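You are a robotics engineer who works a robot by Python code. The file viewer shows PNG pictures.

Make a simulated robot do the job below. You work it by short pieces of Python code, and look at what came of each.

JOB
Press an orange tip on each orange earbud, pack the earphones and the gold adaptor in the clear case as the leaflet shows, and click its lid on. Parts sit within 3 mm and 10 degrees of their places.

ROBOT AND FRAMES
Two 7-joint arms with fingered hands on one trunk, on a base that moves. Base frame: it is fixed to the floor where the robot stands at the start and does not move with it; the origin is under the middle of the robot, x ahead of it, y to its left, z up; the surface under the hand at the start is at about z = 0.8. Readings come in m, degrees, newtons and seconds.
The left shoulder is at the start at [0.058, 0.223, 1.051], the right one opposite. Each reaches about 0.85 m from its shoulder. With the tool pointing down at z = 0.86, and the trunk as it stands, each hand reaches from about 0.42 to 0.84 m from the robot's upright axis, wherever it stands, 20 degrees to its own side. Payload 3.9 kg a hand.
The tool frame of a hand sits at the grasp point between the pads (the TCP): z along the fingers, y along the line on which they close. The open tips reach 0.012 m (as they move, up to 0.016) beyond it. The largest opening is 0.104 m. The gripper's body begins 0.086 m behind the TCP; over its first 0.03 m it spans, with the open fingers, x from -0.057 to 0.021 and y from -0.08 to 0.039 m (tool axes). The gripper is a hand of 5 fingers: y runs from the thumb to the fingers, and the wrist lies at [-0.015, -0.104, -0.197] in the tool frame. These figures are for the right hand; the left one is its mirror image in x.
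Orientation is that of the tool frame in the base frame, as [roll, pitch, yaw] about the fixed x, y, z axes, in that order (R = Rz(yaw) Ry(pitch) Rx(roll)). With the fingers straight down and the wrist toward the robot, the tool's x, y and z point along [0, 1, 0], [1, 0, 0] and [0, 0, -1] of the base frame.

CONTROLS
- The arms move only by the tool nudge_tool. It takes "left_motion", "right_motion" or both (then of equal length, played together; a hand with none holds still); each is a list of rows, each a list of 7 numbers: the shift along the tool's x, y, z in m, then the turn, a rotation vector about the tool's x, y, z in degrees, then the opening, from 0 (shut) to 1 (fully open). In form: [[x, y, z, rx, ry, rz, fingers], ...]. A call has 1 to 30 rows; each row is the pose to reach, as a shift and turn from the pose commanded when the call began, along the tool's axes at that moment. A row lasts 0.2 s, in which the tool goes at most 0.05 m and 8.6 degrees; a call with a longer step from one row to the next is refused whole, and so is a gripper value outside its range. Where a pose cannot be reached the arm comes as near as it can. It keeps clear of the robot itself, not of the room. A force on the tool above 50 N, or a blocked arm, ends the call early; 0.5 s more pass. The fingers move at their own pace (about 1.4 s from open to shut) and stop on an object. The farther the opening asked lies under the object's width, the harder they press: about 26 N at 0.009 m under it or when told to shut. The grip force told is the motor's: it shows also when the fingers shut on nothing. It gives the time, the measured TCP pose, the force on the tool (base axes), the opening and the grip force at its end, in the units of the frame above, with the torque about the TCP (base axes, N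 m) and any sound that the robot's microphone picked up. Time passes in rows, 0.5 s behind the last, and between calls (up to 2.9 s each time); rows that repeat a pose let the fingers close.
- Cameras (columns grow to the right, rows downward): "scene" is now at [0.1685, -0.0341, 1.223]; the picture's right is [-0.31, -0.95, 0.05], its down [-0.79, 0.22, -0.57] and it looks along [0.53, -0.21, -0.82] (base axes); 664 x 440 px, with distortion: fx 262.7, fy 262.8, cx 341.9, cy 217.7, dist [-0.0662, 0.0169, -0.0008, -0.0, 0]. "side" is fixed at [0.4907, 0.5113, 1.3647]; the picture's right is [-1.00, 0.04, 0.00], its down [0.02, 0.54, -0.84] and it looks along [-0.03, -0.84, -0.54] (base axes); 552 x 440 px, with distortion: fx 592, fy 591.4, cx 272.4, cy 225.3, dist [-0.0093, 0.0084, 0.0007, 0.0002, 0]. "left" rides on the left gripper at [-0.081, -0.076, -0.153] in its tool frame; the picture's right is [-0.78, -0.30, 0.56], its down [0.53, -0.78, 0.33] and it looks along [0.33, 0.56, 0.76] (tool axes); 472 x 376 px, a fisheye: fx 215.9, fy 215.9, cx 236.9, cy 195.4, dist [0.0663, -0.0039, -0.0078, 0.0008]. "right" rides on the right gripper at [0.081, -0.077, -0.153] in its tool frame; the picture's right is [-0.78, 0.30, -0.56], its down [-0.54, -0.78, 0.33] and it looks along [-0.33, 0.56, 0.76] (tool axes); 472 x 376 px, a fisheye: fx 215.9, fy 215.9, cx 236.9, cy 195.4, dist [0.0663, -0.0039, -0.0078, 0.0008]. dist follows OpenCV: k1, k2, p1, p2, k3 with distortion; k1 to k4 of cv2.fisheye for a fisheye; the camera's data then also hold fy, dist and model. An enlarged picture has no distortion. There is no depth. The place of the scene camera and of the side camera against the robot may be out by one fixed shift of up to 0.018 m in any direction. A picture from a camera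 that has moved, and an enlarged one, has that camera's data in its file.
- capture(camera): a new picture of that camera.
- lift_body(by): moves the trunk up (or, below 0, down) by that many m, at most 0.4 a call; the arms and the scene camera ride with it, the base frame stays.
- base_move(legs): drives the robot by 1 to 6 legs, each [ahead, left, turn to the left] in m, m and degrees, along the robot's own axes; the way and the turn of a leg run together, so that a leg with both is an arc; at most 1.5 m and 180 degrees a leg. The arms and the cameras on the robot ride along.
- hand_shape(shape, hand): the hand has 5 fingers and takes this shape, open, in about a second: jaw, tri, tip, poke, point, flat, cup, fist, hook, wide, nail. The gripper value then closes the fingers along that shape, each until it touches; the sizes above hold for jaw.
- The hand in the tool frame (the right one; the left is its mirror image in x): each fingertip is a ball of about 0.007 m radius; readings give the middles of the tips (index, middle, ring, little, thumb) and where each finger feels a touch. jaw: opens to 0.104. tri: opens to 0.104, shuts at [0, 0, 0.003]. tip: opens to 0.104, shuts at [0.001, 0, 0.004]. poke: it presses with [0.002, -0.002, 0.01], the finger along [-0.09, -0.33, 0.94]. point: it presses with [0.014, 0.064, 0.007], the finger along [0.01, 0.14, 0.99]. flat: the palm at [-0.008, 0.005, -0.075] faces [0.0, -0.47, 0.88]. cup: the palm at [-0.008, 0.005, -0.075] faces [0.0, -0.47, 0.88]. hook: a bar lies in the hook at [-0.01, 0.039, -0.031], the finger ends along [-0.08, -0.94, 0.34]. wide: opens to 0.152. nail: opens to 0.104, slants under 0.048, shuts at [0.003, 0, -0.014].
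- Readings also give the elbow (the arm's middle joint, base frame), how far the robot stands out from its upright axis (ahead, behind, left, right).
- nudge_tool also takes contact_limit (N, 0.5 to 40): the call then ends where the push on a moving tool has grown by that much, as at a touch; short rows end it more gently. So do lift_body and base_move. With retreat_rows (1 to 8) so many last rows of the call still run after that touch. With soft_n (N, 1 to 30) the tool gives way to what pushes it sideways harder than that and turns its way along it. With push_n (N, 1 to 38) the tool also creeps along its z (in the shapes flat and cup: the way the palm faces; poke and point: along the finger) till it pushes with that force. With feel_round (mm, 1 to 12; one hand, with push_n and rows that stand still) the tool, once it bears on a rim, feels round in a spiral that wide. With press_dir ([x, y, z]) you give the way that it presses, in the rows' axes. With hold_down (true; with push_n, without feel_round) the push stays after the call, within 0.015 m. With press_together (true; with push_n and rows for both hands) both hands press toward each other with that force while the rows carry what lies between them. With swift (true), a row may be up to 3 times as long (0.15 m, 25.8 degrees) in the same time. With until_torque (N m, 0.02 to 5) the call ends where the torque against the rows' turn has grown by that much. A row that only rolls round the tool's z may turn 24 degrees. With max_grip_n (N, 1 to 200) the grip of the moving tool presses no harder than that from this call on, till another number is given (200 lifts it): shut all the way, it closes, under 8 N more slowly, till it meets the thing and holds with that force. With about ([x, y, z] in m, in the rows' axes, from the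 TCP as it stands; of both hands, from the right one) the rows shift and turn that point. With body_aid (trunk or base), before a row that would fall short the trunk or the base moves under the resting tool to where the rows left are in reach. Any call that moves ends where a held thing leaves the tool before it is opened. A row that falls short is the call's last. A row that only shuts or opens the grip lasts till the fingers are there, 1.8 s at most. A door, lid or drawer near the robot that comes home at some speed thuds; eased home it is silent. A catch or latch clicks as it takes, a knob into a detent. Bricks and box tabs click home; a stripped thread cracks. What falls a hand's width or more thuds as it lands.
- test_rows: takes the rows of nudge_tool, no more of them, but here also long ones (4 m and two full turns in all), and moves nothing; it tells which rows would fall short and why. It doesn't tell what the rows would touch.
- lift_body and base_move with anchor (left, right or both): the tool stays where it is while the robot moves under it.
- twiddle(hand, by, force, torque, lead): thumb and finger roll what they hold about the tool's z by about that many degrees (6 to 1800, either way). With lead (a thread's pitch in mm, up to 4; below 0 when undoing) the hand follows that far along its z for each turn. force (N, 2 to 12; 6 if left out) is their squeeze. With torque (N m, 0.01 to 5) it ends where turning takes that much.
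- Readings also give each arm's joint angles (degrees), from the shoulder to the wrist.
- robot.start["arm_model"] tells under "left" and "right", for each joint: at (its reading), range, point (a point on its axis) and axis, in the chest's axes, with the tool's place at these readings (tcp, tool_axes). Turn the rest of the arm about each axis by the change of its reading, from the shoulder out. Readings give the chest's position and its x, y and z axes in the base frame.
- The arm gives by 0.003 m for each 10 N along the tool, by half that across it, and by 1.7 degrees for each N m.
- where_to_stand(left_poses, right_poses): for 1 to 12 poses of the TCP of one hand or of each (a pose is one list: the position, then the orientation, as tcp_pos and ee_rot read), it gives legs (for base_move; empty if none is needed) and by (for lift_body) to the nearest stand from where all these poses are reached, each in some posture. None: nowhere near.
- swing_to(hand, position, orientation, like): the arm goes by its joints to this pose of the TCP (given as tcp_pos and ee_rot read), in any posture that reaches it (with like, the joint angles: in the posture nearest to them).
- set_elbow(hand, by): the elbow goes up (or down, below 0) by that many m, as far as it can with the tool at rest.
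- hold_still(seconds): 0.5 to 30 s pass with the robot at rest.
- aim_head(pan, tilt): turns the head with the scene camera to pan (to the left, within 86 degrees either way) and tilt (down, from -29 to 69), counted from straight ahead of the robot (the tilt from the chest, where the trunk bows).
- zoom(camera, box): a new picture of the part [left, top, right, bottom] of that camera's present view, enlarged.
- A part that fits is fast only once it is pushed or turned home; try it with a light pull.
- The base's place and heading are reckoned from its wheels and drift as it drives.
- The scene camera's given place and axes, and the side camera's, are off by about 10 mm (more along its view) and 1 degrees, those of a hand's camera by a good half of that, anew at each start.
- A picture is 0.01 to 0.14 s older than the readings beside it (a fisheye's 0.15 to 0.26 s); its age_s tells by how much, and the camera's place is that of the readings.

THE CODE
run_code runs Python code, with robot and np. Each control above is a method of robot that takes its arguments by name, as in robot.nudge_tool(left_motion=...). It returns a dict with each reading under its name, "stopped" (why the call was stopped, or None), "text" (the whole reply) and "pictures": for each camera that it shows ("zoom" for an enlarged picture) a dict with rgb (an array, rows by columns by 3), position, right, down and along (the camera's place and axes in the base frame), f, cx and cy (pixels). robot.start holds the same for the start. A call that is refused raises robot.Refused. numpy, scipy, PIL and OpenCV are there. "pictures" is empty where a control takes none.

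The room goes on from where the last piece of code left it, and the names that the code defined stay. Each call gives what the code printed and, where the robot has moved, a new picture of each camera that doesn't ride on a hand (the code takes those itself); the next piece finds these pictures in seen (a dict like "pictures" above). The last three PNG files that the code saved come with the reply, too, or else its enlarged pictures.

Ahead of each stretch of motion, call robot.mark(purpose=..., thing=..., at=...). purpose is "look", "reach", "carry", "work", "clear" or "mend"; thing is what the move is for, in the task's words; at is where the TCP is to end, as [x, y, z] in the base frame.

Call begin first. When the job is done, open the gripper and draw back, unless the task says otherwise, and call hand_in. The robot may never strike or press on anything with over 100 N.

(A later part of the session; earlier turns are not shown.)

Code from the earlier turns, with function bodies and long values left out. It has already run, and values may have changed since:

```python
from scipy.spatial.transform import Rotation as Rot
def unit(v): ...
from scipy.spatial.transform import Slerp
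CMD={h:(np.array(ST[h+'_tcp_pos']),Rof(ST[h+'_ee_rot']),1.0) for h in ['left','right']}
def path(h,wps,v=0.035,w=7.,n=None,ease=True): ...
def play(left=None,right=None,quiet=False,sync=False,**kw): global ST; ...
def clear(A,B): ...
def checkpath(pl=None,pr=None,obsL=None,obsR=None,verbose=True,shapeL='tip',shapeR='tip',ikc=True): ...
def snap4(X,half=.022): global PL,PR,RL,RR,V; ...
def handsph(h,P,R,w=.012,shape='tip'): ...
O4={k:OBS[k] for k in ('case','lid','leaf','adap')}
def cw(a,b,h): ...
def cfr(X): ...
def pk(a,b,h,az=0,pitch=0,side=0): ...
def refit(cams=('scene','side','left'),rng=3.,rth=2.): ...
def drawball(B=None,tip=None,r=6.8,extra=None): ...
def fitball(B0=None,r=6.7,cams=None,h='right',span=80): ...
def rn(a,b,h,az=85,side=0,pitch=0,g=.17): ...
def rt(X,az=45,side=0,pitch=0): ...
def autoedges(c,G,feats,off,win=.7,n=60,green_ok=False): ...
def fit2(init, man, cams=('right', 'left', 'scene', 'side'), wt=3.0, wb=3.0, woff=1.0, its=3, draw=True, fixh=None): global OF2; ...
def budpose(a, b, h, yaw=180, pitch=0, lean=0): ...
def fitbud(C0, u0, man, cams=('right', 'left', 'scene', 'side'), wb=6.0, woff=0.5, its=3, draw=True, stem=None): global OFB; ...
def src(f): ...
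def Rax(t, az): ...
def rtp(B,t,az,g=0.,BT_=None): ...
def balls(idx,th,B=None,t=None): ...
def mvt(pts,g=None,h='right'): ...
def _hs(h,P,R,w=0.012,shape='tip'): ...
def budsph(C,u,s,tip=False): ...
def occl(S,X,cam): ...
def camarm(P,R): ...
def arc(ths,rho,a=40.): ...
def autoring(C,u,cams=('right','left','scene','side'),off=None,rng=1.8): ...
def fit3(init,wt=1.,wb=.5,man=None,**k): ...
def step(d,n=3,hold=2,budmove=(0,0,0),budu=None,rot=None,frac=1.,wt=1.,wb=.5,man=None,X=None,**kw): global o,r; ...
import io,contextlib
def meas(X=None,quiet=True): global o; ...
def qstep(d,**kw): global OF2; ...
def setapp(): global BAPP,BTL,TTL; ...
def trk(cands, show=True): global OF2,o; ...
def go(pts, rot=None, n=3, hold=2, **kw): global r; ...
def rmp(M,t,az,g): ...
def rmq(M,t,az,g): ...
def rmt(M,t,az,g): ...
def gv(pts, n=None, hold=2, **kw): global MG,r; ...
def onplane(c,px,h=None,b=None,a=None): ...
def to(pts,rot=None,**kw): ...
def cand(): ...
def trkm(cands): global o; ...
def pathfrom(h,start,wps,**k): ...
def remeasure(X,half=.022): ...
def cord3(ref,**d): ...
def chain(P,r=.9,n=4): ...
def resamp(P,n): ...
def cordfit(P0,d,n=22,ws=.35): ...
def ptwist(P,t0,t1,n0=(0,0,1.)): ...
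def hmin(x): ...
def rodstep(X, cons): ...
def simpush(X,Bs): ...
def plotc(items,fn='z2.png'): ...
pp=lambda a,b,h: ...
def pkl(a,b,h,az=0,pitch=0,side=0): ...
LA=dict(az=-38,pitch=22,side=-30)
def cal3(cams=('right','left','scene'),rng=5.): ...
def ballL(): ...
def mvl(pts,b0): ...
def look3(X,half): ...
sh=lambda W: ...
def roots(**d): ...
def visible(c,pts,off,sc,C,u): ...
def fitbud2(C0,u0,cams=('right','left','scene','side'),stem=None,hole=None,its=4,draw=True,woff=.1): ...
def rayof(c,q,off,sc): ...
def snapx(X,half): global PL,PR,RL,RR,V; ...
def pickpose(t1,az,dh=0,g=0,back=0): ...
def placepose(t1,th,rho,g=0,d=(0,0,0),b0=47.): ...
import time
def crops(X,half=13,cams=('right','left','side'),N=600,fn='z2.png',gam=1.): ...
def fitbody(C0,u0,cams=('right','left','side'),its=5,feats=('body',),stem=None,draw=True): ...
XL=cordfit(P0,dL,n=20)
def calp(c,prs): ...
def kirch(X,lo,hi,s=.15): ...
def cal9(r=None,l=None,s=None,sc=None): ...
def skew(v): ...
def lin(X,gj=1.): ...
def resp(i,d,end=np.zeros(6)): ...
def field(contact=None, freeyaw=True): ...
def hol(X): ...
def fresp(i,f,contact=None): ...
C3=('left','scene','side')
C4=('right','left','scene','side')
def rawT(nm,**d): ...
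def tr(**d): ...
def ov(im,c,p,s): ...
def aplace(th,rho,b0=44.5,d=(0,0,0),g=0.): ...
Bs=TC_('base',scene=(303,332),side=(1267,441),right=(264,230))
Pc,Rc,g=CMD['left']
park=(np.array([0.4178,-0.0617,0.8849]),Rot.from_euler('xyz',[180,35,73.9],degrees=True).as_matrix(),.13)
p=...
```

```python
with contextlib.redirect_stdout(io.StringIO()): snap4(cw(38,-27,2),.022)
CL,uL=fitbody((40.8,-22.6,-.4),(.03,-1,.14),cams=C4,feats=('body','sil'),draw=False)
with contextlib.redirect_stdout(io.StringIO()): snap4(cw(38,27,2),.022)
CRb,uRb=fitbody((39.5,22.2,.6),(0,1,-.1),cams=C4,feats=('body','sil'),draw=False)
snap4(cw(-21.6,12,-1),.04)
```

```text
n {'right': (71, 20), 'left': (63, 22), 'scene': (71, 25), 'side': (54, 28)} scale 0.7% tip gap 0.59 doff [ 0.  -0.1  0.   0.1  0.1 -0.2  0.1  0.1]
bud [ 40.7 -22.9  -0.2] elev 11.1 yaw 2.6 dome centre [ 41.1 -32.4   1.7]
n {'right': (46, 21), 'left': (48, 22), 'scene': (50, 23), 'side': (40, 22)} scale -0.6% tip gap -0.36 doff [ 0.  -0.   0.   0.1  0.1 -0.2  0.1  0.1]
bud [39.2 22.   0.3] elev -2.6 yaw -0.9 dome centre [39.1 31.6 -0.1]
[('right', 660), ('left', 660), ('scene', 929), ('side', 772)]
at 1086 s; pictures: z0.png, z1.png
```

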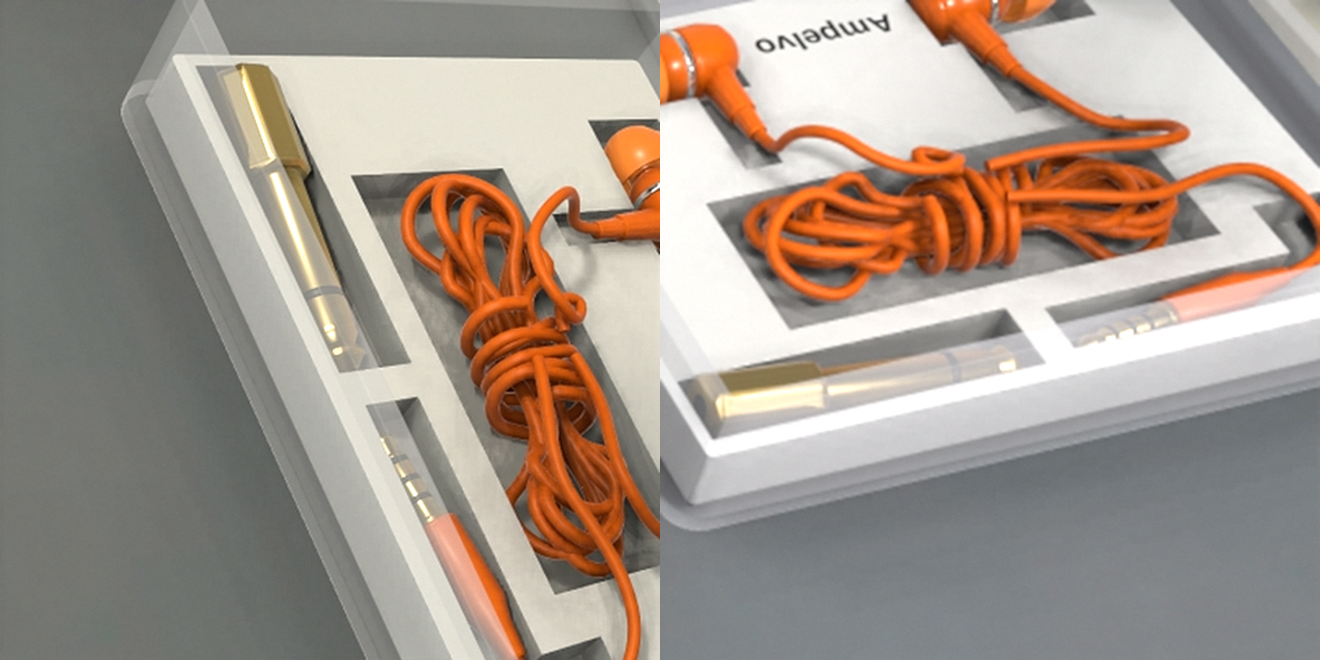

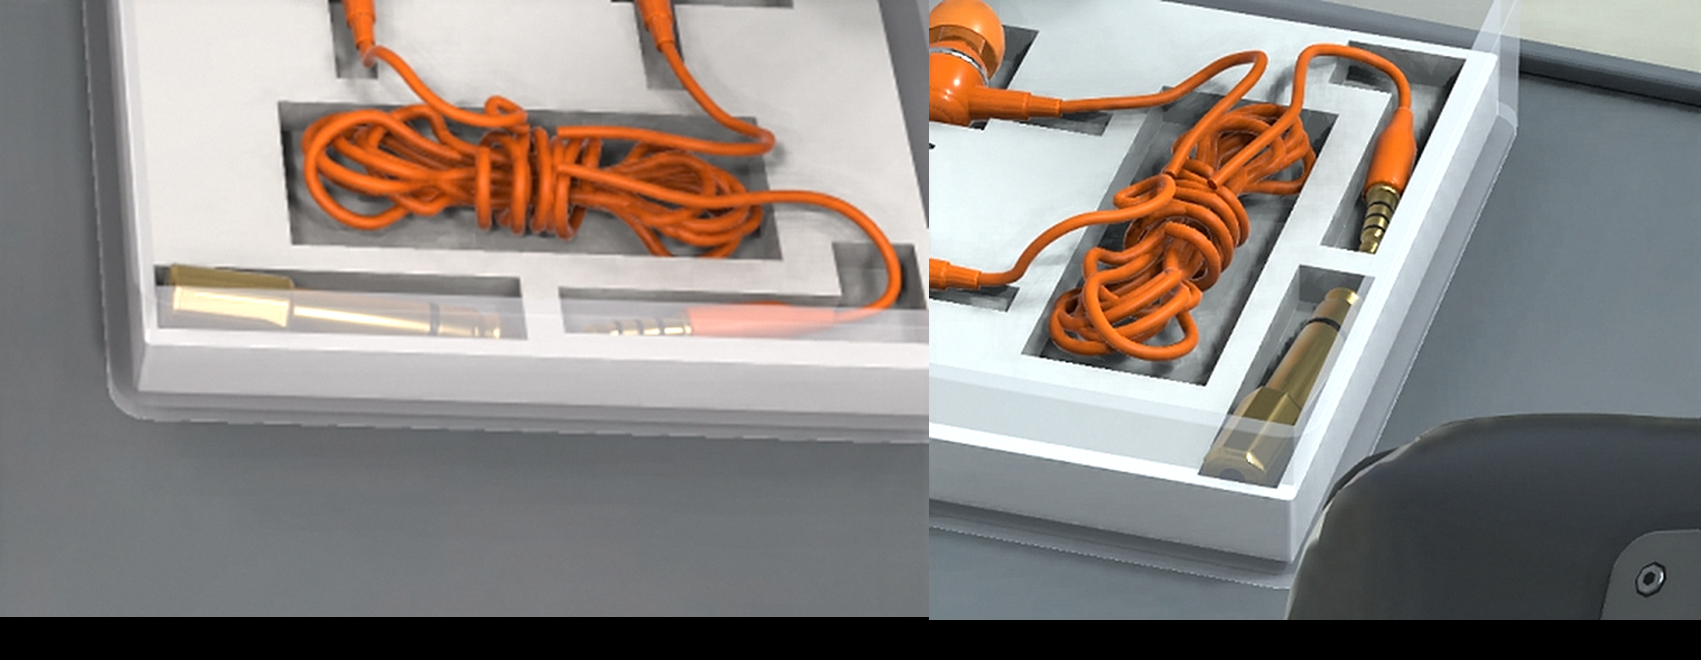

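```python
def rv2m(v): return Rot.from_rotvec(v).as_matrix()
class Rod:
    def __init__(s,X,EI=160.,ky=.07,tau=6.,vec=True):
        s.n=len(X);s.L=np.r_[np.linalg.norm(np.diff(X,axis=0),axis=1),17.4];s.k=EI/3.1;s.y=ky*3.1;s.vec=vec;s.x0=X[0].copy()
        T=np.vstack([np.diff(X,axis=0),[.995,.03,-.1]]);T/=np.linalg.norm(T,axis=1)[:,None]
        t=T[0];nn=unit(np.cross([0,0,1],t));F=[np.c_[t,nn,np.cross(t,nn)]]
        for i in range(1,s.n):
            c=np.cross(T[i-1],T[i]);F.append(rv2m(c/np.linalg.norm(c)*np.arcsin(np.linalg.norm(c)))@F[-1])
        s.F0=F[0].copy();s.F=np.array(F);P=np.concatenate([s.F0[None],s.F[:-1]])
        e=np.tile(np.array([tau/s.k,0,0]),(s.n,1));s.Q0=np.transpose(P,(0,2,1))@rv2m(-e)@s.F
        s.C=s.X()[-1].copy();s.ub=s.F[-1].T@unit(np.cross(T[-1],[0,0,1]));s.ball=None;s.lid=None;s.pin=None;s.hold=False
    def X(s): return s.x0+np.vstack([np.zeros(3),np.cumsum(s.F[:,:,0]*s.L[:,None],axis=0)])
    def err(s):
        P=np.concatenate([s.F0[None],s.F[:-1]]);return Rot.from_matrix(s.F@np.transpose(P@s.Q0,(0,2,1))).as_rotvec(),P
    def solve(s,its=25):
        n=s.n
        for it in range(its):
            X=s.X();e,P=s.err();H=np.eye(3*n)*s.k*1.6;g=s.k*e.ravel();rec={}
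            def J(i,p=None):
                p=X[i] if p is None else p;A=np.zeros((3,3*n));m=min(i,n);d=p-X[:m];A[0,1:3*m:3]=d[:,2];A[0,2:3*m:3]=-d[:,1];A[1,0:3*m:3]=-d[:,2];A[1,2:3*m:3]=d[:,0];A[2,0:3*m:3]=d[:,1];A[2,1:3*m:3]=-d[:,0];return A
            def pen(row,val,K,nm=None):
                nonlocal H,g;H+=K*np.outer(row,row);g=g+K*val*row
                if nm: rec[nm]=rec.get(nm,0)-K*val
            Jc=J(n);d=X[n]-s.C
            pen(Jc[0],d[0],15,'Fa');pen(Jc[1],d[1],15,'Fb')
            if s.hold: pen(Jc[2],d[2],15,'Fh')
            else:
                g=g+Jc[2]*1.
                if d[2]<.07: pen(Jc[2],d[2]-.07,15,'Fh')
            u=s.F[-1]@s.ub;t=s.F[-1][:,0];Jw=np.tile(np.eye(3),n);pen(np.cross(u,[0,0,1])@Jw,u[2],3000,'tau')
            yw=u[0];pen(np.cross(u,[1,0,0])@Jw,yw-.03,30 if not s.hold else 300,'yaw')
            if abs(yw)>.12: pen(np.cross(u,[1,0,0])@Jw,yw-np.sign(yw)*.12,1500,'yaw')
            pen(np.cross(t,[0,0,1])@Jw,t[2]+.1,15 if not s.hold else 100)
            for i in range(2,n):
                a,b,h=X[i];fl=1.7 if (a>12.3 or b<-32.4) else (4. if a<6 else -3);fl=-1.5 if (a>16.6 and -23.3<b<-18.8) else fl
                if h<fl and h>fl-3: pen(J(i)[2],h-fl,10)
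                if s.lid and h>s.lid: pen(J(i)[2],h-s.lid,10,'lid')
                if s.ball is not None:
                    v=X[i]-s.ball;r=np.linalg.norm(v)
                    if r<7.6: pen(v/r@J(i),r-7.6,6,'fing')
                for j in range(2,i-5):
                    v=X[i]-X[j];r=np.linalg.norm(v)
                    if r<2.6: pen(v/r@(J(i)-J(j)),r-2.6,6)
            if s.pin is not None:
                i,p=s.pin;A=J(i)
                for k in range(3): pen(A[k],(X[i]-p)[k],6,'pin%d'%k)
            dw=-np.linalg.solve(H,g).reshape(n,3);m=np.abs(np.cumsum(dw,axis=0)).max();dw*=min(1,.06/(m+1e-9))
            s.F=rv2m(np.cumsum(dw,axis=0))@s.F
            e,P=s.err();t=s.F[:,:,0];eb=e if s.vec else e-t*(e*t).sum(1)[:,None];m_=np.linalg.norm(eb,axis=1);ex=np.clip(1-s.y/np.maximum(m_,1e-9),0,None)
            if ex.max()>0 and it>2: s.Q0=np.transpose(P,(0,2,1))@rv2m(eb*ex[:,None]*.5)@P@s.Q0
        s.rec=rec;s.M0=s.k*s.err()[0][0];return s
    def rep(s,nm=''):
        X=s.X();t=s.F[-1][:,0];u=s.F[-1]@s.ub;i=X[:-1,2].argmax()
        return '%s tau %.1f stem %.0f yaw %.0f lift %.1f F(%.1f %.1f) top %s far b %.0f'%(nm,-s.rec.get('tau',0),-np.degrees(np.arcsin(t[2])),np.degrees(np.arcsin(u[0])),X[-1,2]-s.C[2],-s.rec['Fa'],-s.rec['Fb'],X[i].round(0),X[:,1].min())
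    def drag(s,i,pts,st=1.):
        p=s.X()[i].copy();fm=0;lift=0
        for q in pts:
            q=np.array([p[k] if q[k] is None else q[k] for k in range(3)],float);N=int(np.ceil(np.linalg.norm(q-p)/st))
            for j in range(1,N+1): s.pin=(i,p+(q-p)*j/N);s.solve(8);fm=max(fm,np.linalg.norm([s.rec['pin%d'%k] for k in range(3)]));lift=max(lift,s.X()[-1,2]-s.C[2])
            p=q
        s.pin=None;s.solve(50);return 'fmax %.1f maxlift %.1f'%(fm,lift)
    def push(s,pts,st=1.):
        p=np.array(pts[0],float);fm=0;lift=0
        for q in pts[1:]:
            q=np.array(q,float);N=int(np.ceil(np.linalg.norm(q-p)/st))
            for j in range(1,N+1): s.ball=p+(q-p)*j/N;s.solve(8);fm=max(fm,abs(s.rec.get('fing',0)));lift=max(lift,s.X()[-1,2]-s.C[2])
            p=q
        s.held=s.rep('held');s.ball=None;s.solve(50);return 'fmax %.1f maxlift %.1f'%(fm,lift)
t0=time.time()
for EI,ky in ((160,.05),(160,.08),(160,.12),(400,.04)):
    R_=Rod(XL,EI,ky).solve(40);print(EI,ky,R_.rep('start'))
    print('  ',R_.push([(-13,-25.7,14),(-8,-26,16.8)]),R_.held,'|',R_.rep('after'),(R_.X()[7]-XL[7]).round(1))
print(time.time()-t0)
```

```text
160 0.05 start tau 6.1 stem 6 yaw 2 lift 0.0 F(-0.0 -0.0) top [ -5. -24.  12.] far b -32
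   fmax 1.0 maxlift 0.0 held tau 6.8 stem 5 yaw 2 lift 0.0 F(-0.2 0.0) top [ -5. -24.  10.] far b -32 | after tau 6.1 stem 6 yaw 2 lift 0.0 F(-0.0 -0.0) top [ -5. -24.  12.] far b -32 [0.  0.  0.2]
160 0.08 start tau 6.1 stem 6 yaw 2 lift 0.0 F(-0.0 -0.0) top [ -5. -24.  12.] far b -32
   fmax 1.0 maxlift 0.0 held tau 6.8 stem 5 yaw 2 lift 0.0 F(-0.2 0.0) top [ -5. -24.  10.] far b -32 | after tau 6.1 stem 6 yaw 2 lift 0.0 F(-0.0 -0.0) top [ -5. -24.  12.] far b -32 [0.  0.  0.2]
160 0.12 start tau 6.1 stem 6 yaw 2 lift 0.0 F(-0.0 -0.0) top [ -5. -24.  12.] far b -32
   fmax 1.0 maxlift 0.0 held tau 6.8 stem 5 yaw 2 lift 0.0 F(-0.2 0.0) top [ -5. -24.  10.] far b -32 | after tau 6.1 stem 6 yaw 2 lift 0.0 F(-0.0 -0.0) top [ -5. -24.  12.] far b -32 [0.  0.  0.2]
400 0.04 start tau 6.2 stem 6 yaw 2 lift 0.0 F(-0.0 -0.0) top [ -5. -24.  12.] far b -32
   fmax 2.2 maxlift 0.0 held tau 9.2 stem 5 yaw 2 lift 0.0 F(-0.1 0.0) top [ -5. -24.  10.] far b -32 | after tau 6.2 stem 6 yaw 2 lift 0.0 F(-0.0 -0.0) top [ -5. -24.  12.] far b -32 [0.  0.  0.2]
1.546144723892212
at 1086 s; pictures: none, as the robot has not moved
```

```python
import copy
tests={'cal 4.5':[(7,[(-.5,None,14)])],
'+a 10 free':[(7,[(5,None,17)])],
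'+a 14':[(7,[(3,None,16),(9,-23,16)])],
'+a 14 low':[(7,[(3,-24.5,12),(9,-24,11.5)])],
'+a 20':[(7,[(3,None,16),(15,-20,14)])],
'+a 20 +down':[(7,[(3,None,16),(15,-20,14),(17,-18,6)])],
'n9 +a 22':[(9,[(5,-28,17),(18,-25,14),(20,-24,7)])],
'n4 +a 9':[(4,[(8,-15,9)])],
'n4 +a 9 down':[(4,[(6,-15,8),(9,-14,3)])],
'n3 down':[(3,[(4,-12,2.5)])],
'flatten':[(8,[(-7,-26,4.5)])],
'n11 down':[(11,[(0,-33,2)])],
'n13 down':[(13,[(6,-30,-3)])],
'n12 -a':[(12,[(-3,-30,4)])],
'n11 +b':[(11,[(3,-24,8)])],
}
for EI,ky,vec in ((160,.06,True),(160,.06,False),(300,.04,True)):
    print('=====',EI,ky,vec);B0=Rod(XL,EI,ky,vec=vec).solve(30)
    for nm,seq in tests.items():
        R_=copy.deepcopy(B0)
        for i,pts in seq: o=R_.drag(i,pts)
        a=R_.rep();R_.lid=max(11.3,R_.X()[:,2].max())
        while R_.lid>11.31: R_.lid=max(11.3,R_.lid-.7);R_.solve(8)
        R_.solve(40);print(nm,o,a,'| lid',R_.rep())
```

```text
top [ -5. -24.  11.] far b -32
+a 14 fmax 4.3 maxlift 0.0  tau 4.9 stem 6 yaw 3 lift 0.0 F(0.0 0.0) top [ -1. -24.  13.] far b -33 | lid  tau 4.5 stem 7 yaw 3 lift 0.0 F(0.1 0.0) top [ -3. -24.  11.] far b -33
+a 14 low fmax 2.9 maxlift 0.0  tau 3.9 stem 7 yaw 6 lift 0.0 F(-0.0 -0.0) top [  0. -28.  12.] far b -35 | lid  tau 4.0 stem 7 yaw 6 lift 0.0 F(-0.0 -0.0) top [  0. -28.  11.] far b -35
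+a 20 fmax 2.9 maxlift 0.0  tau 3.8 stem 6 yaw 4 lift 0.0 F(0.0 0.0) top [  4. -26.  15.] far b -34 | lid  tau 4.2 stem 10 yaw 7 lift 0.0 F(0.2 -0.0) top [  0. -27.  11.] far b -35
+a 20 +down fmax 2.9 maxlift 0.0  tau 2.6 stem 6 yaw 7 lift 0.0 F(-0.3 0.1) top [ 12. -24.  14.] far b -35 | lid  tau 0.8 stem 6 yaw 7 lift -0.0 F(-0.0 -0.2) top [ 15. -23.  11.] far b -35
n9 +a 22 fmax 3.3 maxlift 0.0  tau 1.6 stem 8 yaw 5 lift 0.0 F(-0.0 0.1) top [ 11. -24.  15.] far b -33 | lid  tau 0.3 stem 6 yaw 7 lift -0.0 F(-0.1 -0.1) top [ 17. -22.  11.] far b -35
n4 +a 9 fmax 3.7 maxlift 0.0  tau 5.5 stem 5 yaw 3 lift 0.0 F(0.2 0.0) top [ -3. -23.  12.] far b -33 | lid  tau 5.5 stem 5 yaw 3 lift 0.0 F(0.2 -0.0) top [ -3. -23.  11.] far b -33
n4 +a 9 down fmax 4.5 maxlift 0.0  tau 4.7 stem 6 yaw 5 lift 0.0 F(0.2 -0.0) top [ -1. -25.   9.] far b -34 | lid  tau 4.7 stem 6 yaw 5 lift 0.0 F(0.2 -0.0) top [ -1. -25.   9.] far b -34
n3 down fmax 7.5 maxlift 0.0  tau 5.8 stem 4 yaw 3 lift 0.0 F(-0.2 0.3) top [ -5. -23.   8.] far b -33 | lid  tau 5.8 stem 4 yaw 3 lift 0.0 F(-0.2 0.3) top [ -5. -23.   8.] far b -33
flatten fmax 1.2 maxlift 0.0  tau 6.2 stem 6 yaw 2 lift 0.0 F(-0.0 -0.0) top [ -5. -24.  11.] far b -32 | lid  tau 6.2 stem 6 yaw 2 lift 0.0 F(-0.0 -0.0) top [ -5. -24.  11.] far b -32
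n11 down fmax 4.6 maxlift 0.0  tau 6.0 stem 6 yaw 2 lift 0.0 F(-0.0 0.0) top [ -5. -24.  12.] far b -32 | lid  tau 6.1 stem 7 yaw 2 lift 0.0 F(0.0 -0.0) top [ -5. -24.  11.] far b -32
n13 down fmax 27.8 maxlift 0.0  tau 6.0 stem 6 yaw 2 lift 0.0 F(-0.0 -0.0) top [ -5. -24.  12.] far b -32 | lid  tau 6.1 stem 7 yaw 2 lift 0.0 F(0.0 -0.0) top [ -5. -24.  11.] far b -32
n12 -a fmax 15.4 maxlift 3.0  tau 6.0 stem 6 yaw 2 lift 0.0 F(0.0 -0.0) top [ -5. -23.  12.] far b -32 | lid  tau 6.0 stem 7 yaw 2 lift 0.0 F(0.0 -0.0) top [ -5. -23.  11.] far b -32
n11 +b fmax 4.8 maxlift 0.0  tau 4.6 stem 7 yaw -1 lift 0.0 F(-0.0 0.1) top [ -5. -22.  14.] far b -29 | lid  tau 4.8 stem 9 yaw 1 lift 0.0 F(0.1 0.0) top [ -7. -22.  11.] far b -30
===== 160 0.06 False
cal 4.5 fmax 2.0 maxlift 0.0  tau 6.1 stem 6 yaw 2 lift 0.0 F(-0.0 -0.0) top [ -5. -24.  12.] far b -32 | lid  tau 6.1 stem 7 yaw 2 lift 0.0 F(0.0 -0.0) top [ -5. -24.  11.] far b -32
+a 10 free fmax 4.2 maxlift 0.0  tau 5.8 stem 6 yaw 2 lift 0.0 F(-0.0 0.0) top [ -5. -24.  12.] far b -32 | lid  tau 5.7 stem 6 yaw 2 lift 0.0 F(-0.0 -0.0) top [ -5. -24.  11.] far b -32
+a 14 fmax 4.3 maxlift 0.0  tau 5.0 stem 6 yaw 3 lift 0.0 F(-0.0 0.0) top [ -2. -24.  13.] far b -33 | lid  tau 4.8 stem 7 yaw 3 lift 0.0 F(0.0 -0.0) top [ -3. -24.  11.] far b -33
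+a 14 low fmax 2.8 maxlift 0.0  tau 4.3 stem 7 yaw 6 lift 0.0 F(-0.0 -0.0) top [ -0. -25.  11.] far b -35 | lid  tau 4.3 stem 7 yaw 6 lift 0.0 F(-0.0 -0.0) top [ -0. -25.  11.] far b -35
+a 20 fmax 3.0 maxlift 0.0  tau 4.0 stem 7 yaw 5 lift 0.0 F(0.0 -0.0) top [  2. -27.  14.] far b -34 | lid  tau 4.2 stem 10 yaw 7 lift 0.0 F(0.1 -0.0) top [ -0. -27.  11.] far b -35
+a 20 +down fmax 3.0 maxlift 0.0  tau 1.3 stem 10 yaw 7 lift 0.0 F(0.1 -0.2) top [  7. -25.  14.] far b -35 | lid  tau 1.3 stem 11 yaw 7 lift 0.0 F(0.2 -0.4) top [  5. -26.  11.] far b -36
n9 +a 22 fmax 3.5 maxlift 0.0  tau 1.5 stem 10 yaw 7 lift 0.0 F(-0.0 -0.0) top [  7. -26.  15.] far b -34 | lid  tau 1.1 stem 13 yaw 7 lift 0.0 F(0.1 -0.2) top [  4. -30.  11.] far b -35
n4 +a 9 fmax 3.8 maxlift 0.0  tau 5.8 stem 5 yaw 3 lift 0.0 F(0.2 0.0) top [ -3. -23.  11.] far b -33 | lid  tau 5.8 stem 5 yaw 3 lift 0.0 F(0.2 0.0) top [ -3. -23.  11.] far b -33
n4 +a 9 down fmax 4.5 maxlift 0.0  tau 5.3 stem 6 yaw 4 lift 0.0 F(0.2 -0.0) top [ -1. -25.   9.] far b -34 | lid  tau 5.3 stem 6 yaw 4 lift 0.0 F(0.2 -0.0) top [ -1. -25.   9.] far b -34
n3 down fmax 7.4 maxlift 0.0  tau 5.7 stem 6 yaw 3 lift 0.0 F(0.2 -0.0) top [ -5. -23.   8.] far b -33 | lid  tau 5.7 stem 6 yaw 3 lift 0.0 F(0.2 -0.0) top [ -5. -23.   8.] far b -33
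flatten fmax 1.2 maxlift 0.0  tau 6.1 stem 6 yaw 2 lift 0.0 F(-0.0 -0.0) top [ -5. -24.  12.] far b -32 | lid  tau 6.2 stem 6 yaw 2 lift 0.0 F(0.0 -0.0) top [ -5. -24.  11.] far b -32
n11 down fmax 4.6 maxlift 0.0  tau 6.1 stem 6 yaw 2 lift 0.0 F(-0.0 -0.0) top [ -5. -24.  12.] far b -32 | lid  tau 6.1 stem 7 yaw 2 lift 0.0 F(0.0 -0.0) top [ -5. -24.  11.] far b -32
n13 down fmax 27.8 maxlift 0.0  tau 6.0 stem 6 yaw 2 lift 0.0 F(-0.0 -0.0) top [ -5. -24.  12.] far b -32 | lid  tau 6.1 stem 7 yaw 2 lift 0.0 F(0.0 -0.0) top [ -5. -24.  11.] far b -32
n12 -a fmax 15.4 maxlift 3.0  tau 6.1 stem 6 yaw 2 lift 0.0 F(0.0 -0.0) top [ -5. -24.  12.] far b -32 | lid  tau 6.1 stem 7 yaw 2 lift 0.0 F(0.0 -0.0) top [ -5. -24.  11.] far b -32
n11 +b fmax 4.8 maxlift 0.0  tau 5.0 stem 7 yaw -1 lift 0.0 F(-0.0 0.1) top [ -6. -22.  14.] far b -29 | lid  tau 5.2 stem 9 yaw 0 lift 0.0 F(0.1 0.0) top [ -7. -22.  11.] far b -30
===== 300 0.04 True
cal 4.5 fmax 2.7 maxlift 0.0  tau 6.1 stem 6 yaw 2 lift 0.0 F(0.0 -0.0) top [ -5. -24.  12.] far b -32 | lid  tau 6.3 stem 7 yaw 2 lift 0.0 F(0.0 -0.0) top [ -5. -24.  11.] far b -32
+a 10 free fmax 4.9 maxlift 0.0  tau 5.2 stem 6 yaw 3 lift 0.0 F(0.1 0.0) top [ -3. -24.  13.] far b -33 | lid  tau 4.6 stem 6 yaw 3 lift 0.0 F(0.1 0.0) top [ -4. -24.  11.] far b -33
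+a 14 fmax 4.9 maxlift 0.0  tau 3.7 stem 6 yaw 4 lift 0.0 F(0.1 0.0) top [  1. -24.  15.] far b -33 | lid  tau 2.8 stem 7 yaw 5 lift 0.0 F(0.2 -0.0) top [ -1. -24.  11.] far b -34
+a 14 low fmax 3.5 maxlift 0.0  tau 2.3 stem 7 yaw 7 lift 0.0 F(0.1 -0.2) top [  2. -28.  12.] far b -36 | lid  tau 2.6 stem 7 yaw 7 lift 0.0 F(0.1 -0.2) top [  1. -28.  11.] far b -36
+a 20 fmax 3.2 maxlift 0.0  tau 2.0 stem 6 yaw 6 lift 0.0 F(0.1 0.0) top [  7. -26.  16.] far b -34 | lid  tau 2.7 stem 10 yaw 7 lift 0.0 F(0.4 -0.3) top [  1. -27.  11.] far b -36
+a 20 +down fmax 3.5 maxlift 0.0  tau -0.6 stem 6 yaw 7 lift 0.0 F(0.0 -0.1) top [ 14. -23.  13.] far b -34 | lid  tau -1.8 stem 6 yaw 7 lift 0.0 F(0.0 -0.2) top [ 16. -23.  11.] far b -34
n9 +a 22 fmax 4.2 maxlift 0.0  tau -1.5 stem 7 yaw 5 lift 0.0 F(0.0 0.0) top [ 13. -20.  15.] far b -33 | lid  tau -2.4 stem 6 yaw 7 lift 0.0 F(-0.1 -0.0) top [ 16. -19.  11.] far b -34
n4 +a 9 fmax 4.4 maxlift 0.0  tau 5.0 stem 5 yaw 4 lift -0.0 F(0.3 -0.0) top [ -2. -23.  12.] far b -33 | lid  tau 4.7 stem 6 yaw 4 lift 0.0 F(0.3 -0.0) top [ -2. -23.  11.] far b -33
n4 +a 9 down fmax 5.3 maxlift 0.0  tau 4.4 stem 6 yaw 5 lift 0.0 F(0.3 -0.0) top [ -1. -24.  10.] far b -33 | lid  tau 4.4 stem 6 yaw 5 lift 0.0 F(0.3 -0.0) top [ -1. -24.  10.] far b -33
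n3 down fmax 8.1 maxlift 0.0  tau 6.1 stem 5 yaw 4 lift 0.0 F(0.1 -0.2) top [ -5. -26.   9.] far b -33 | lid  tau 6.1 stem 5 yaw 4 lift 0.0 F(0.1 -0.2) top [ -5. -26.   9.] far b -33
flatten fmax 1.7 maxlift 0.0  tau 6.5 stem 7 yaw 2 lift 0.0 F(-0.0 -0.0) top [ -5. -24.  11.] far b -32 | lid  tau 6.5 stem 7 yaw 2 lift 0.0 F(-0.0 -0.0) top [ -5. -24.  11.] far b -32
n11 down fmax 5.6 maxlift 0.0  tau 6.2 stem 6 yaw 2 lift 0.0 F(0.0 -0.0) top [ -5. -24.  12.] far b -32 | lid  tau 6.3 stem 7 yaw 2 lift 0.0 F(0.0 -0.0) top [ -5. -24.  11.] far b -32
n13 down fmax 28.2 maxlift 0.0  tau 6.1 stem 6 yaw 2 lift 0.0 F(-0.0 -0.0) top [ -5. -24.  12.] far b -32 | lid  tau 6.2 stem 7 yaw 2 lift 0.0 F(0.0 -0.0) top [ -5. -24.  11.] far b -32
n12 -a fmax 16.1 maxlift 3.2  tau 5.9 stem 7 yaw 3 lift 0.0 F(0.0 -0.0) top [ -5. -23.  12.] far b -32 | lid  tau 5.8 stem 6 yaw 3 lift 0.0 F(0.1 -0.0) top [ -6. -23.  11.] far b -32
n11 +b fmax 6.7 maxlift 0.0  tau 3.9 stem 7 yaw -3 lift 0.0 F(-0.0 0.1) top [ -6. -22.  14.] far b -29 | lid  tau 4.5 stem 9 yaw -2 lift 0.0 F(0.1 0.1) top [ -8. -22.  11.] far b -29
at 1086 s; pictures: none, as the robot has not moved
```

```python
import inspect
PLUGC=np.array([(-4.3,-3.2,7.2),(-5.5,-7.8,7),(-8.1,-12.4,8.2),(-9.4,-18,8.2),(-10,-23.4,8.2),(-8.8,-28.7,7.6),(-7.8,-34,7.4),(-6.9,-39.8,4.8),(-9,-42.6,4.4),(-15,-45,3)])
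PLUGC=resamp(PLUGC,30)
def solve2(s,its=25):
    n=s.n
    for it in range(its):
        X=s.X();e,P=s.err();H=np.eye(3*n)*s.k*1.6;g=s.k*e.ravel();rec={};rows_=[];vals=[];Ks=[]
        def J(i):
            p=X[i];A=np.zeros((3,3*n));m=min(i,n);d=p-X[:m];A[0,1:3*m:3]=d[:,2];A[0,2:3*m:3]=-d[:,1];A[1,0:3*m:3]=-d[:,2];A[1,2:3*m:3]=d[:,0];A[2,0:3*m:3]=d[:,1];A[2,1:3*m:3]=-d[:,0];return A
        def pen(row,val,K,nm=None):
            rows_.append(row);vals.append(val);Ks.append(K)
            if nm: rec[nm]=rec.get(nm,0)-K*val
        Jc=J(n);d=X[n]-s.C;pen(Jc[0],d[0],15,'Fa');pen(Jc[1],d[1],15,'Fb');g=g+Jc[2]
        if d[2]<.07: pen(Jc[2],d[2]-.07,15,'Fh')
        u=s.F[-1]@s.ub;t=s.F[-1][:,0];pen(np.tile([u[1],-u[0],0],n),u[2],3000,'tau');yw=u[0];ry=np.tile([0,u[2],-u[1]],n);pen(ry,yw-.03,30,'yaw')
        if abs(yw)>.15: pen(ry,yw-np.sign(yw)*.15,1500,'yaw')
        pen(np.tile([t[1],-t[0],0],n),t[2]+.1,15)
        a,b,h=X[:n].T;fl=np.where((a>12.3)|(b<-32.4),1.7,np.where(a<6,4.,-3.));fl=np.where((a>16.6)&(b>-23.3)&(b<-18.8),-1.5,fl)
        for i in np.where((h<fl)&(h>fl-3))[0]:
            if i>1: pen(J(i)[2],h[i]-fl[i],10)
        if s.lid:
            for i in np.where(h>s.lid)[0]: pen(J(i)[2],h[i]-s.lid,10,'lid')
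        if s.ball is not None:
            v=X[:n]-s.ball;r=np.linalg.norm(v,axis=1);act=np.where(r<7.6)[0];s.anc={i:s.anc.get(i,v[i].copy()) for i in act if i>1}
            for i in s.anc:
                nn=v[i]/r[i];A=J(i);pen(nn@A,r[i]-7.6,6,'fing');N=6*(7.6-r[i]);dt=v[i]-s.anc[i];dt-=nn*(dt@nn);m=np.linalg.norm(dt)*4
                if m>s.mu*N: dt*=s.mu*N/m
                s.anc[i]=v[i]-dt;e1=unit(np.cross(nn,[.3,.5,.81]));e2=np.cross(nn,e1);pen(e1@A,dt@e1,4);pen(e2@A,dt@e2,4)
        D=np.linalg.norm(X[:n,None]-X[None,:n],axis=2)
        for i,j in zip(*np.where(np.tril(D<2.6,-6))): pen((X[i]-X[j])/D[i,j]@(J(i)-J(j)),D[i,j]-2.6,6)
        A=np.array(rows_);K=np.array(Ks);H+=A.T@(A*K[:,None]);g=g+A.T@(K*np.array(vals))
        dw=-np.linalg.solve(H,g).reshape(n,3);m=np.abs(np.cumsum(dw,axis=0)).max();dw*=min(1,.06/(m+1e-9));s.F=rv2m(np.cumsum(dw,axis=0))@s.F
        if it>2:
            e,P=s.err();t=s.F[:,:,0];eb=e if s.vec else e-t*(e*t).sum(1)[:,None];m_=np.linalg.norm(eb,axis=1);ex=np.clip(1-s.y/np.maximum(m_,1e-9),0,None)
            if ex.max()>0: s.Q0=np.transpose(P,(0,2,1))@rv2m(eb*ex[:,None]*.6)@P@s.Q0
    s.rec=rec;return s
Rod.solve=solve2;Rod.anc={};Rod.mu=.8
def stats(R_):
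    X=R_.X();t=R_.F[-1][:,0];u=R_.F[-1]@R_.ub;return np.array([-R_.rec.get('tau',0),-np.degrees(np.arcsin(t[2])),np.degrees(np.arcsin(u[0])),X[:-1,2].max()])
def withlid(R_):
    R_=copy.deepcopy(R_);R_.lid=max(11.3,R_.X()[:,2].max())
    while R_.lid>11.31: R_.lid=max(11.3,R_.lid-.8);R_.solve(6)
    return R_.solve(25)
MODS=[Rod(XL,160,.06,vec=False).solve(30),Rod(XL,300,.04,vec=True).solve(30)]
def trial(pts,mods=MODS):
    out=[]
    for B0 in mods:
        R_=copy.deepcopy(B0);o=R_.push(pts,1.1);out.append((stats(R_),stats(withlid(R_)),o))
    return out
t0=time.time();RES=[]
for phi in (0,25,50,75,95):
  for node in (7,9,11):
    for dh in (1.5,3.5):
      d=np.array([np.cos(np.radians(phi)),np.sin(np.radians(phi)),0]);p0=XL[node]-d*9.5+[0,0,dh];p0[2]=max(p0[2],9.5);p1=p0+d*(16 if phi<60 else 13)
      pen_=7.6-min(np.linalg.norm(PLUGC-(p0+(p1-p0)*s),axis=1).min() for s in np.linspace(0,1,8))
      if pen_>3.2: continue
      o=trial([p0,p1]);print(phi,node,p0.round(0),'plug %.1f'%pen_,*[('| %s lid %s %s'%(a.round(0).astype(int)[1:].tolist()+[round(a[0],1)],b.round(0).astype(int)[1:3].tolist()+[round(b[0],1)],c[4:8])).replace('np.float64','') for a,b,c in o])
print(time.time()-t0)
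```

```text
0 7 [-14. -24.  13.] plug 2.6 | [7, 5, 11, (4.5)] lid [7, 5, (4.5)]  2.2 | [6, 8, 12, (2.8)] lid [7, 9, (3.4)]  2.9
0 7 [-14. -24.  15.] plug 0.6 | [7, 5, 11, (4.5)] lid [7, 5, (4.5)]  2.4 | [6, 8, 12, (2.9)] lid [7, 9, (3.4)]  3.3
0 9 [-13. -29.  14.] plug 1.4 | [7, 5, 11, (4.0)] lid [7, 5, (4.0)]  2.9 | [7, 7, 12, (2.2)] lid [7, 8, (2.4)]  4.3
25 7 [-14. -28.  13.] plug 2.4 | [6, 4, 12, (5.1)] lid [6, 4, (5.0)]  1.8 | [6, 5, 14, (3.6)] lid [6, 7, (4.9)]  2.7
25 7 [-14. -28.  15.] plug 0.4 | [6, 5, 11, (4.9)] lid [6, 5, (4.9)]  2.0 | [6, 8, 12, (3.3)] lid [6, 8, (3.6)]  3.3
25 9 [-12. -33.  14.] plug 1.4 | [9, -2, 15, (1.9)] lid [10, 1, (3.6)]  5.7 | [7, -2, 16, (0.5)] lid [8, 3, (4.2)]  9.0
50 7 [-11. -31.  13.] plug 2.1 | [4, 2, 13, (5.8)] lid [5, 3, (4.6)]  4.1 | [5, 3, 14, (4.9)] lid [6, 4, (4.0)]  5.0
50 7 [-11. -31.  15.] plug 0.1 | [5, 2, 11, (5.6)] lid [5, 2, (5.6)]  2.6 | [5, 3, 11, (4.7)] lid [5, 3, (4.7)]  4.1
50 9 [-10. -36.  12.] plug 3.2 | [10, -4, 18, (2.5)] lid [10, -1, (3.3)]  5.0 | [11, -3, 20, (2.2)] lid [13, 1, (4.4)]  8.1
50 9 [-10. -36.  14.] plug 1.2 | [10, -5, 19, (3.8)] lid [14, -2, (5.1)]  6.0 | [8, -3, 19, (3.1)] lid [13, -1, (5.7)]  9.7
50 11 [ -5. -39.  10.] plug 3.2 | [7, -3, 16, (2.5)] lid [9, -2, (2.4)]  3.2 | [6, -3, 18, (0.0)] lid [13, -3, (-0.4)]  5.2
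50 11 [ -5. -39.  11.] plug 2.0 | [12, -3, 17, (2.8)] lid [16, -1, (3.4)]  4.0 | [8, -4, 18, (1.2)] lid [14, -3, (0.6)]  6.1
75 7 [ -7. -33.  13.] plug 2.1 | [12, -6, 18, (2.8)] lid [19, -3, (3.0)]  6.8 | [9, -4, 18, (1.9)] lid [13, 3, (5.7)]  10.
75 7 [ -7. -33.  15.] plug 0.1 | [11, -3, 17, (3.1)] lid [18, 0, (3.1)]  5.3 | [9, -5, 16, (2.0)] lid [12, -1, (4.3)]  8.2
75 9 [ -6. -38.  12.] plug 2.3 | [7, -5, 17, (4.8)] lid [12, -2, (5.1)]  7.9 | [6, -5, 17, (4.9)] lid [10, -4, (5.2)]  9.4
75 9 [ -6. -38.  14.] plug 0.6 | [9, -5, 17, (4.6)] lid [13, -3, (4.8)]  6.4 | [7, -6, 16, (5.0)] lid [11, -5, (5.2)]  9.1
75 11 [ -1. -41.  10.] plug 0.4 | [9, -6, 14, (5.0)] lid [11, -5, (5.4)]  2.6 | [8, -7, 15, (3.8)] lid [11, -6, (4.2)]  4.2
75 11 [ -1. -41.  11.] plug -0.4 | [8, -4, 14, (5.2)] lid [10, -3, (5.5)]  2.2 | [8, -6, 14, (4.2)] lid [10, -5, (4.8)]  4.1
95 7 [ -4. -33.  13.] plug 1.0 | [10, -6, 16, (4.0)] lid [15, -4, (4.2)]  6.4 | [9, -5, 14, (4.1)] lid [11, -4, (4.7)]  7.1
95 7 [ -4. -33.  15.] plug -0.6 | [7, 0, 13, (5.7)] lid [8, 1, (5.9)]  2.3 | [6, 2, 12, (6.2)] lid [7, 2, (6.3)]  2.2
95 9 [ -3. -39.  12.] plug 1.1 | [10, -8, 16, (4.2)] lid [14, -7, (4.6)]  2.6 | [10, -9, 16, (2.6)] lid [14, -9, (3.3)]  3.9
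95 9 [ -3. -39.  14.] plug -0.3 | [9, -6, 15, (4.7)] lid [12, -5, (5.1)]  2.5 | [9, -8, 15, (3.5)] lid [11, -7, (4.4)]  3.7
95 11 [  2. -41.  10.] plug -1.5 | [9, -6, 15, (4.9)] lid [11, -5, (5.2)]  1.8 | [9, -8, 15, (3.5)] lid [12, -7, (3.9)]  2.9
95 11 [  2. -41.  11.] plug -2.0 | [8, -5, 14, (5.1)] lid [11, -4, (5.3)]  1.5 | [8, -7, 15, (3.8)] lid [11, -6, (4.3)]  2.4
12.306926012039185
at 1086 s; pictures: none, as the robot has not moved
```

```python
def cost(o):
    c=0
    for a,b,_ in o: c+=(max(b[0]-.5,0)/1.5)**2+(max(-b[0]-3,0)/1.5)**2+(b[2]/4)**2+(b[1]/7)**2+(max(a[3]-11.5,0)/2.5)**2
    return c/len(o)
def mk(x): return [np.array([-13.5,x[0],14.]),x[1:4],x[4:7]]
rng=np.random.default_rng(1);mu=np.array([-30.,0,-28,13.5,7,-25,12.5]);sg=np.array([1.5,2,2,1.2,4,3.5,2.]);t0=time.time();ALL=[]
for gen in range(7):
    S_=[]
    for k in range(20):
        x=mu+sg*rng.standard_normal(7);x[3]=max(x[3],11.5);x[6]=max(x[6],10.5);o=trial(mk(x));S_.append((cost(o),x,o))
    ALL+=S_;ALL.sort(key=lambda z:z[0]);el=np.array([z[1] for z in ALL[:6]]);mu=el.mean(0);sg=.55*sg+.45*el.std(0)+.05
for c,x,o in ALL[:6]: print('%.2f'%c,x.round(1),*['| %s lid %s %s'%(a.round(1),b.round(1)[:3],s_) for a,b,s_ in o])
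print(time.time()-t0)
M2=[Rod(XL,160,.09,vec=False).solve(30),Rod(XL,100,.06,vec=True).solve(30),Rod(XL,500,.03,vec=False).solve(30)]
print(mu.round(1))
for a,b,s_ in trial(mk(mu),MODS+M2): print(a.round(1),b.round(1),s_)
R_=copy.deepcopy(MODS[1]);R_.push(mk(mu));print(R_.X().round(0).astype(int).tolist(),R_.held)
```

```text
0.66 [-29.5  -0.2 -28.8  14.4  15.4 -26.7  10.6] | [ 2.   4.4 -0.6 12.6] lid [ 0.8  4.9 -0.7] fmax 3.3 maxlift 0.0 | [ 0.6  3.3 -3.  12.4] lid [ 0.1  3.3 -1.7] fmax 4.8 maxlift 0.0
0.97 [-28.    1.6 -29.1  15.2  15.3 -25.4  10.5] | [ 1.9  4.9 -0.3 13.5] lid [0.9 5.6 0.2] fmax 2.5 maxlift 0.0 | [ 0.6  3.7 -1.4 12.9] lid [-0.1  3.6  0.2] fmax 3.9 maxlift 0.0
0.98 [-28.2   3.9 -29.3  12.7  13.  -26.5  11.1] | [ 2.6  4.6  0.3 12. ] lid [2.  4.8 0.2] fmax 2.6 maxlift 0.0 | [ 1.2  3.2 -1.5 12.3] lid [ 0.7  3.5 -0.3] fmax 3.8 maxlift 0.0
0.99 [-29.    2.2 -29.2  13.3  13.2 -24.3  11.8] | [ 2.2  4.6  1.9 11.9] lid [1.8 5.  2. ] fmax 3.1 maxlift 0.0 | [ 0.6  3.3 -0.4 12.6] lid [-0.8  3.5  0.7] fmax 4.7 maxlift 0.0
1.10 [-29.3  -0.4 -29.3  14.9  14.2 -28.7  11.6] | [ 2.4  4.9 -0.2 12.3] lid [2.  5.2 0.1] fmax 3.3 maxlift 0.0 | [ 1.2  3.7 -2.  12.7] lid [ 0.4  4.2 -0.3] fmax 4.7 maxlift 0.0
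1.28 [-27.4   4.7 -28.5  13.9  14.1 -28.6  10.8] | [ 2.5  5.  -0.5 13. ] lid [ 1.7  5.5 -0.4] fmax 2.2 maxlift 0.0 | [ 1.1  4.4  0.5 12.7] lid [0.4 4.4 2.3] fmax 3.7 maxlift 0.0
125.53545498847961
[-28.6   2.  -29.1  14.1  14.2 -26.7  11.1]
[ 2.4  5.  -0.4 12.9] [ 1.5  5.5 -0.2 11.3] fmax 2.5 maxlift 0.0
[ 1.1  3.6 -1.  12.8] [ 0.3  3.6  0.8 11.4] fmax 3.7 maxlift 0.0
[ 4.4  6.2  2.3 13.8] [ 3.8  7.3  2.6 11.3] fmax 3.0 maxlift 0.0
[ 2.   6.1  1.8 13.2] [ 1.8  7.3  4.1 11.3] fmax 1.3 maxlift 0.0
[-3.1  2.3 -3.6 11.5] [-3.   2.3 -3.3 11.3] fmax 7.5 maxlift 0.0
[[2, -4, 7], [4, -6, 7], [5, -9, 7], [7, -12, 7], [8, -15, 8], [9, -17, 10], [10, -20, 11], [11, -22, 12], [12, -25, 12], [13, -28, 12], [14, -31, 11], [14, -33, 9], [14, -35, 7], [14, -36, 4], [13, -34, 2], [14, -30, 2], [15, -27, 2], [17, -25, 2], [19, -23, 1], [22, -21, 1], [39, -22, 0]] held tau -0.2 stem 1 yaw -8 lift -0.0 F(1.0 0.7) top [ 17. -19.   9.] far b -34
at 1086 s; pictures: none, as the robot has not moved
```

```python
print(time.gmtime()[3:6])
RA=dict(az=45,pitch=14)
robot.mark(purpose='mend',thing="hank: hold it while the left earbud's cord is reshaped",at=pkl(-6,5.5,14,**LA)[0].round(4).tolist())
ST=robot.hand_shape(shape='poke',hand='left');CMD['left']=(CMD['left'][0],CMD['left'][1],1.)
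pl=path('left',[pkl(-14,95,58,az=-18,pitch=10,side=-32),pkl(-7,22,36,**LA),pkl(-6,5.5,21,**LA)],v=.028)
pr=path('right',[pk(-14,-38,32,**RA),pk(-15.5,-28.5,20,**RA)],n=len(pl))
w=checkpath(pl,pr,{k:O4[k] for k in ('case','leaf','lid')},{k:O4[k] for k in ('case','leaf')},shapeL='poke',shapeR='poke')
SLp=handsph('left',*pkl(-3,3,12.5,**LA)[:2],shape='poke')
print([clear(SLp,handsph('right',*pk(*q,**RA)[:2],shape='poke'))[0] for q in ((-13.5,-28.8,14),(2,-29,14),(14.5,-26.7,11))],clear(SLp,O4['case']),[clear(handsph('right',*pk(*q,**RA)[:2],shape='poke'),O4['case'])[0] for q in ((-13.5,-28.8,14),(14.5,-26.7,11))])
assert w['hands'][0]>6 and w['l-case'][0]>5 and w['r-case'][0]>5
r=play(left=pl+[pl[-1]]*2,right=pr+[pr[-1]]*2)
look3(cw(0,-12,8),.035)
B=fitball(cams=C3 if False else ('right','left','scene'));BL=fitball(ballL(),cams=('right','left','scene'),h='left')
```

```text
(18, 10, 46)
10 rows {'l-case': (12.4, 9), 'l-leaf': (65.5, 9), 'l-lid': (57.6, 1), 'l-low': (26.6, 9), 'l-ikerr': (-0.0, 9), 'l-margin': (24.2, 0), 'l-tab': (96.0, 9), 'r-case': (8.4, 9), 'r-leaf': (84.8, 9), 'r-low': (24.8, 9), 'r-ikerr': (-0.0, 9), 'r-margin': (16.7, 9), 'r-tab': (161.0, 9), 'hands': (17.3, 9)} {'left': [81, 2, -84, 82, 58, -30, 48], 'right': [69, 91, -69, 127, 71, -33, 18]}
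[np.float64(15.9), np.float64(12.4), np.float64(9.7)] (np.float64(3.7), 51, 408) [np.float64(8.0), np.float64(18.0)]
left [ 0.4722 -0.2707  0.8415] [158.2  29.9  34.7] dev mm [ 2.4 -1.  -1.5] deg 0.2 F [-0.2, 0.1, -0.1] w 0.0 g 0.1
    q [ 88   2 -92  83  58 -24  57] idx [-0.0017, 0.0002, 0.0032] th [-0.0064, -0.0035, -0.0413]
right [ 0.4484 -0.3028  0.8429] [165.9  -0.3 117.3] dev mm [-0.7  0.1 -0.1] deg 0.4 F [-0.1, 0.4, -0.8] w 0.0 g 0.0
    q [ 103   91 -102  128   70  -33   19] idx [0.0018, 0.0013, 0.0026] th [0.0062, -0.0026, -0.041]
  > left_mean force: [0.28, -0.28, -0.61]
  > right_mean force: [0.04, 0.55, -0.05]
  > left joints allow a turn about the tool's z of: [0.0, -100.0]
  > right joints allow a turn about the tool's z of: [130.0, 0.0]
offsets right [ 1.2 -2.6] (45) | left [0.2 0.6] (47) | scene [-1.2  0. ] (66)
ball seen [-14.1 -30.9  18.1] r 6.7 kin [-16.3 -29.4  20.7] n {'right': 0, 'left': 14, 'scene': 4} rms 0.11
ball seen [-2.   2.7 20.1] r 6.7 kin [-1.8  6.1 19.4] n {'right': 2, 'left': 6, 'scene': 5} rms 0.12
at 1091 s; pictures: scene, side, z0.png, z1.png
```

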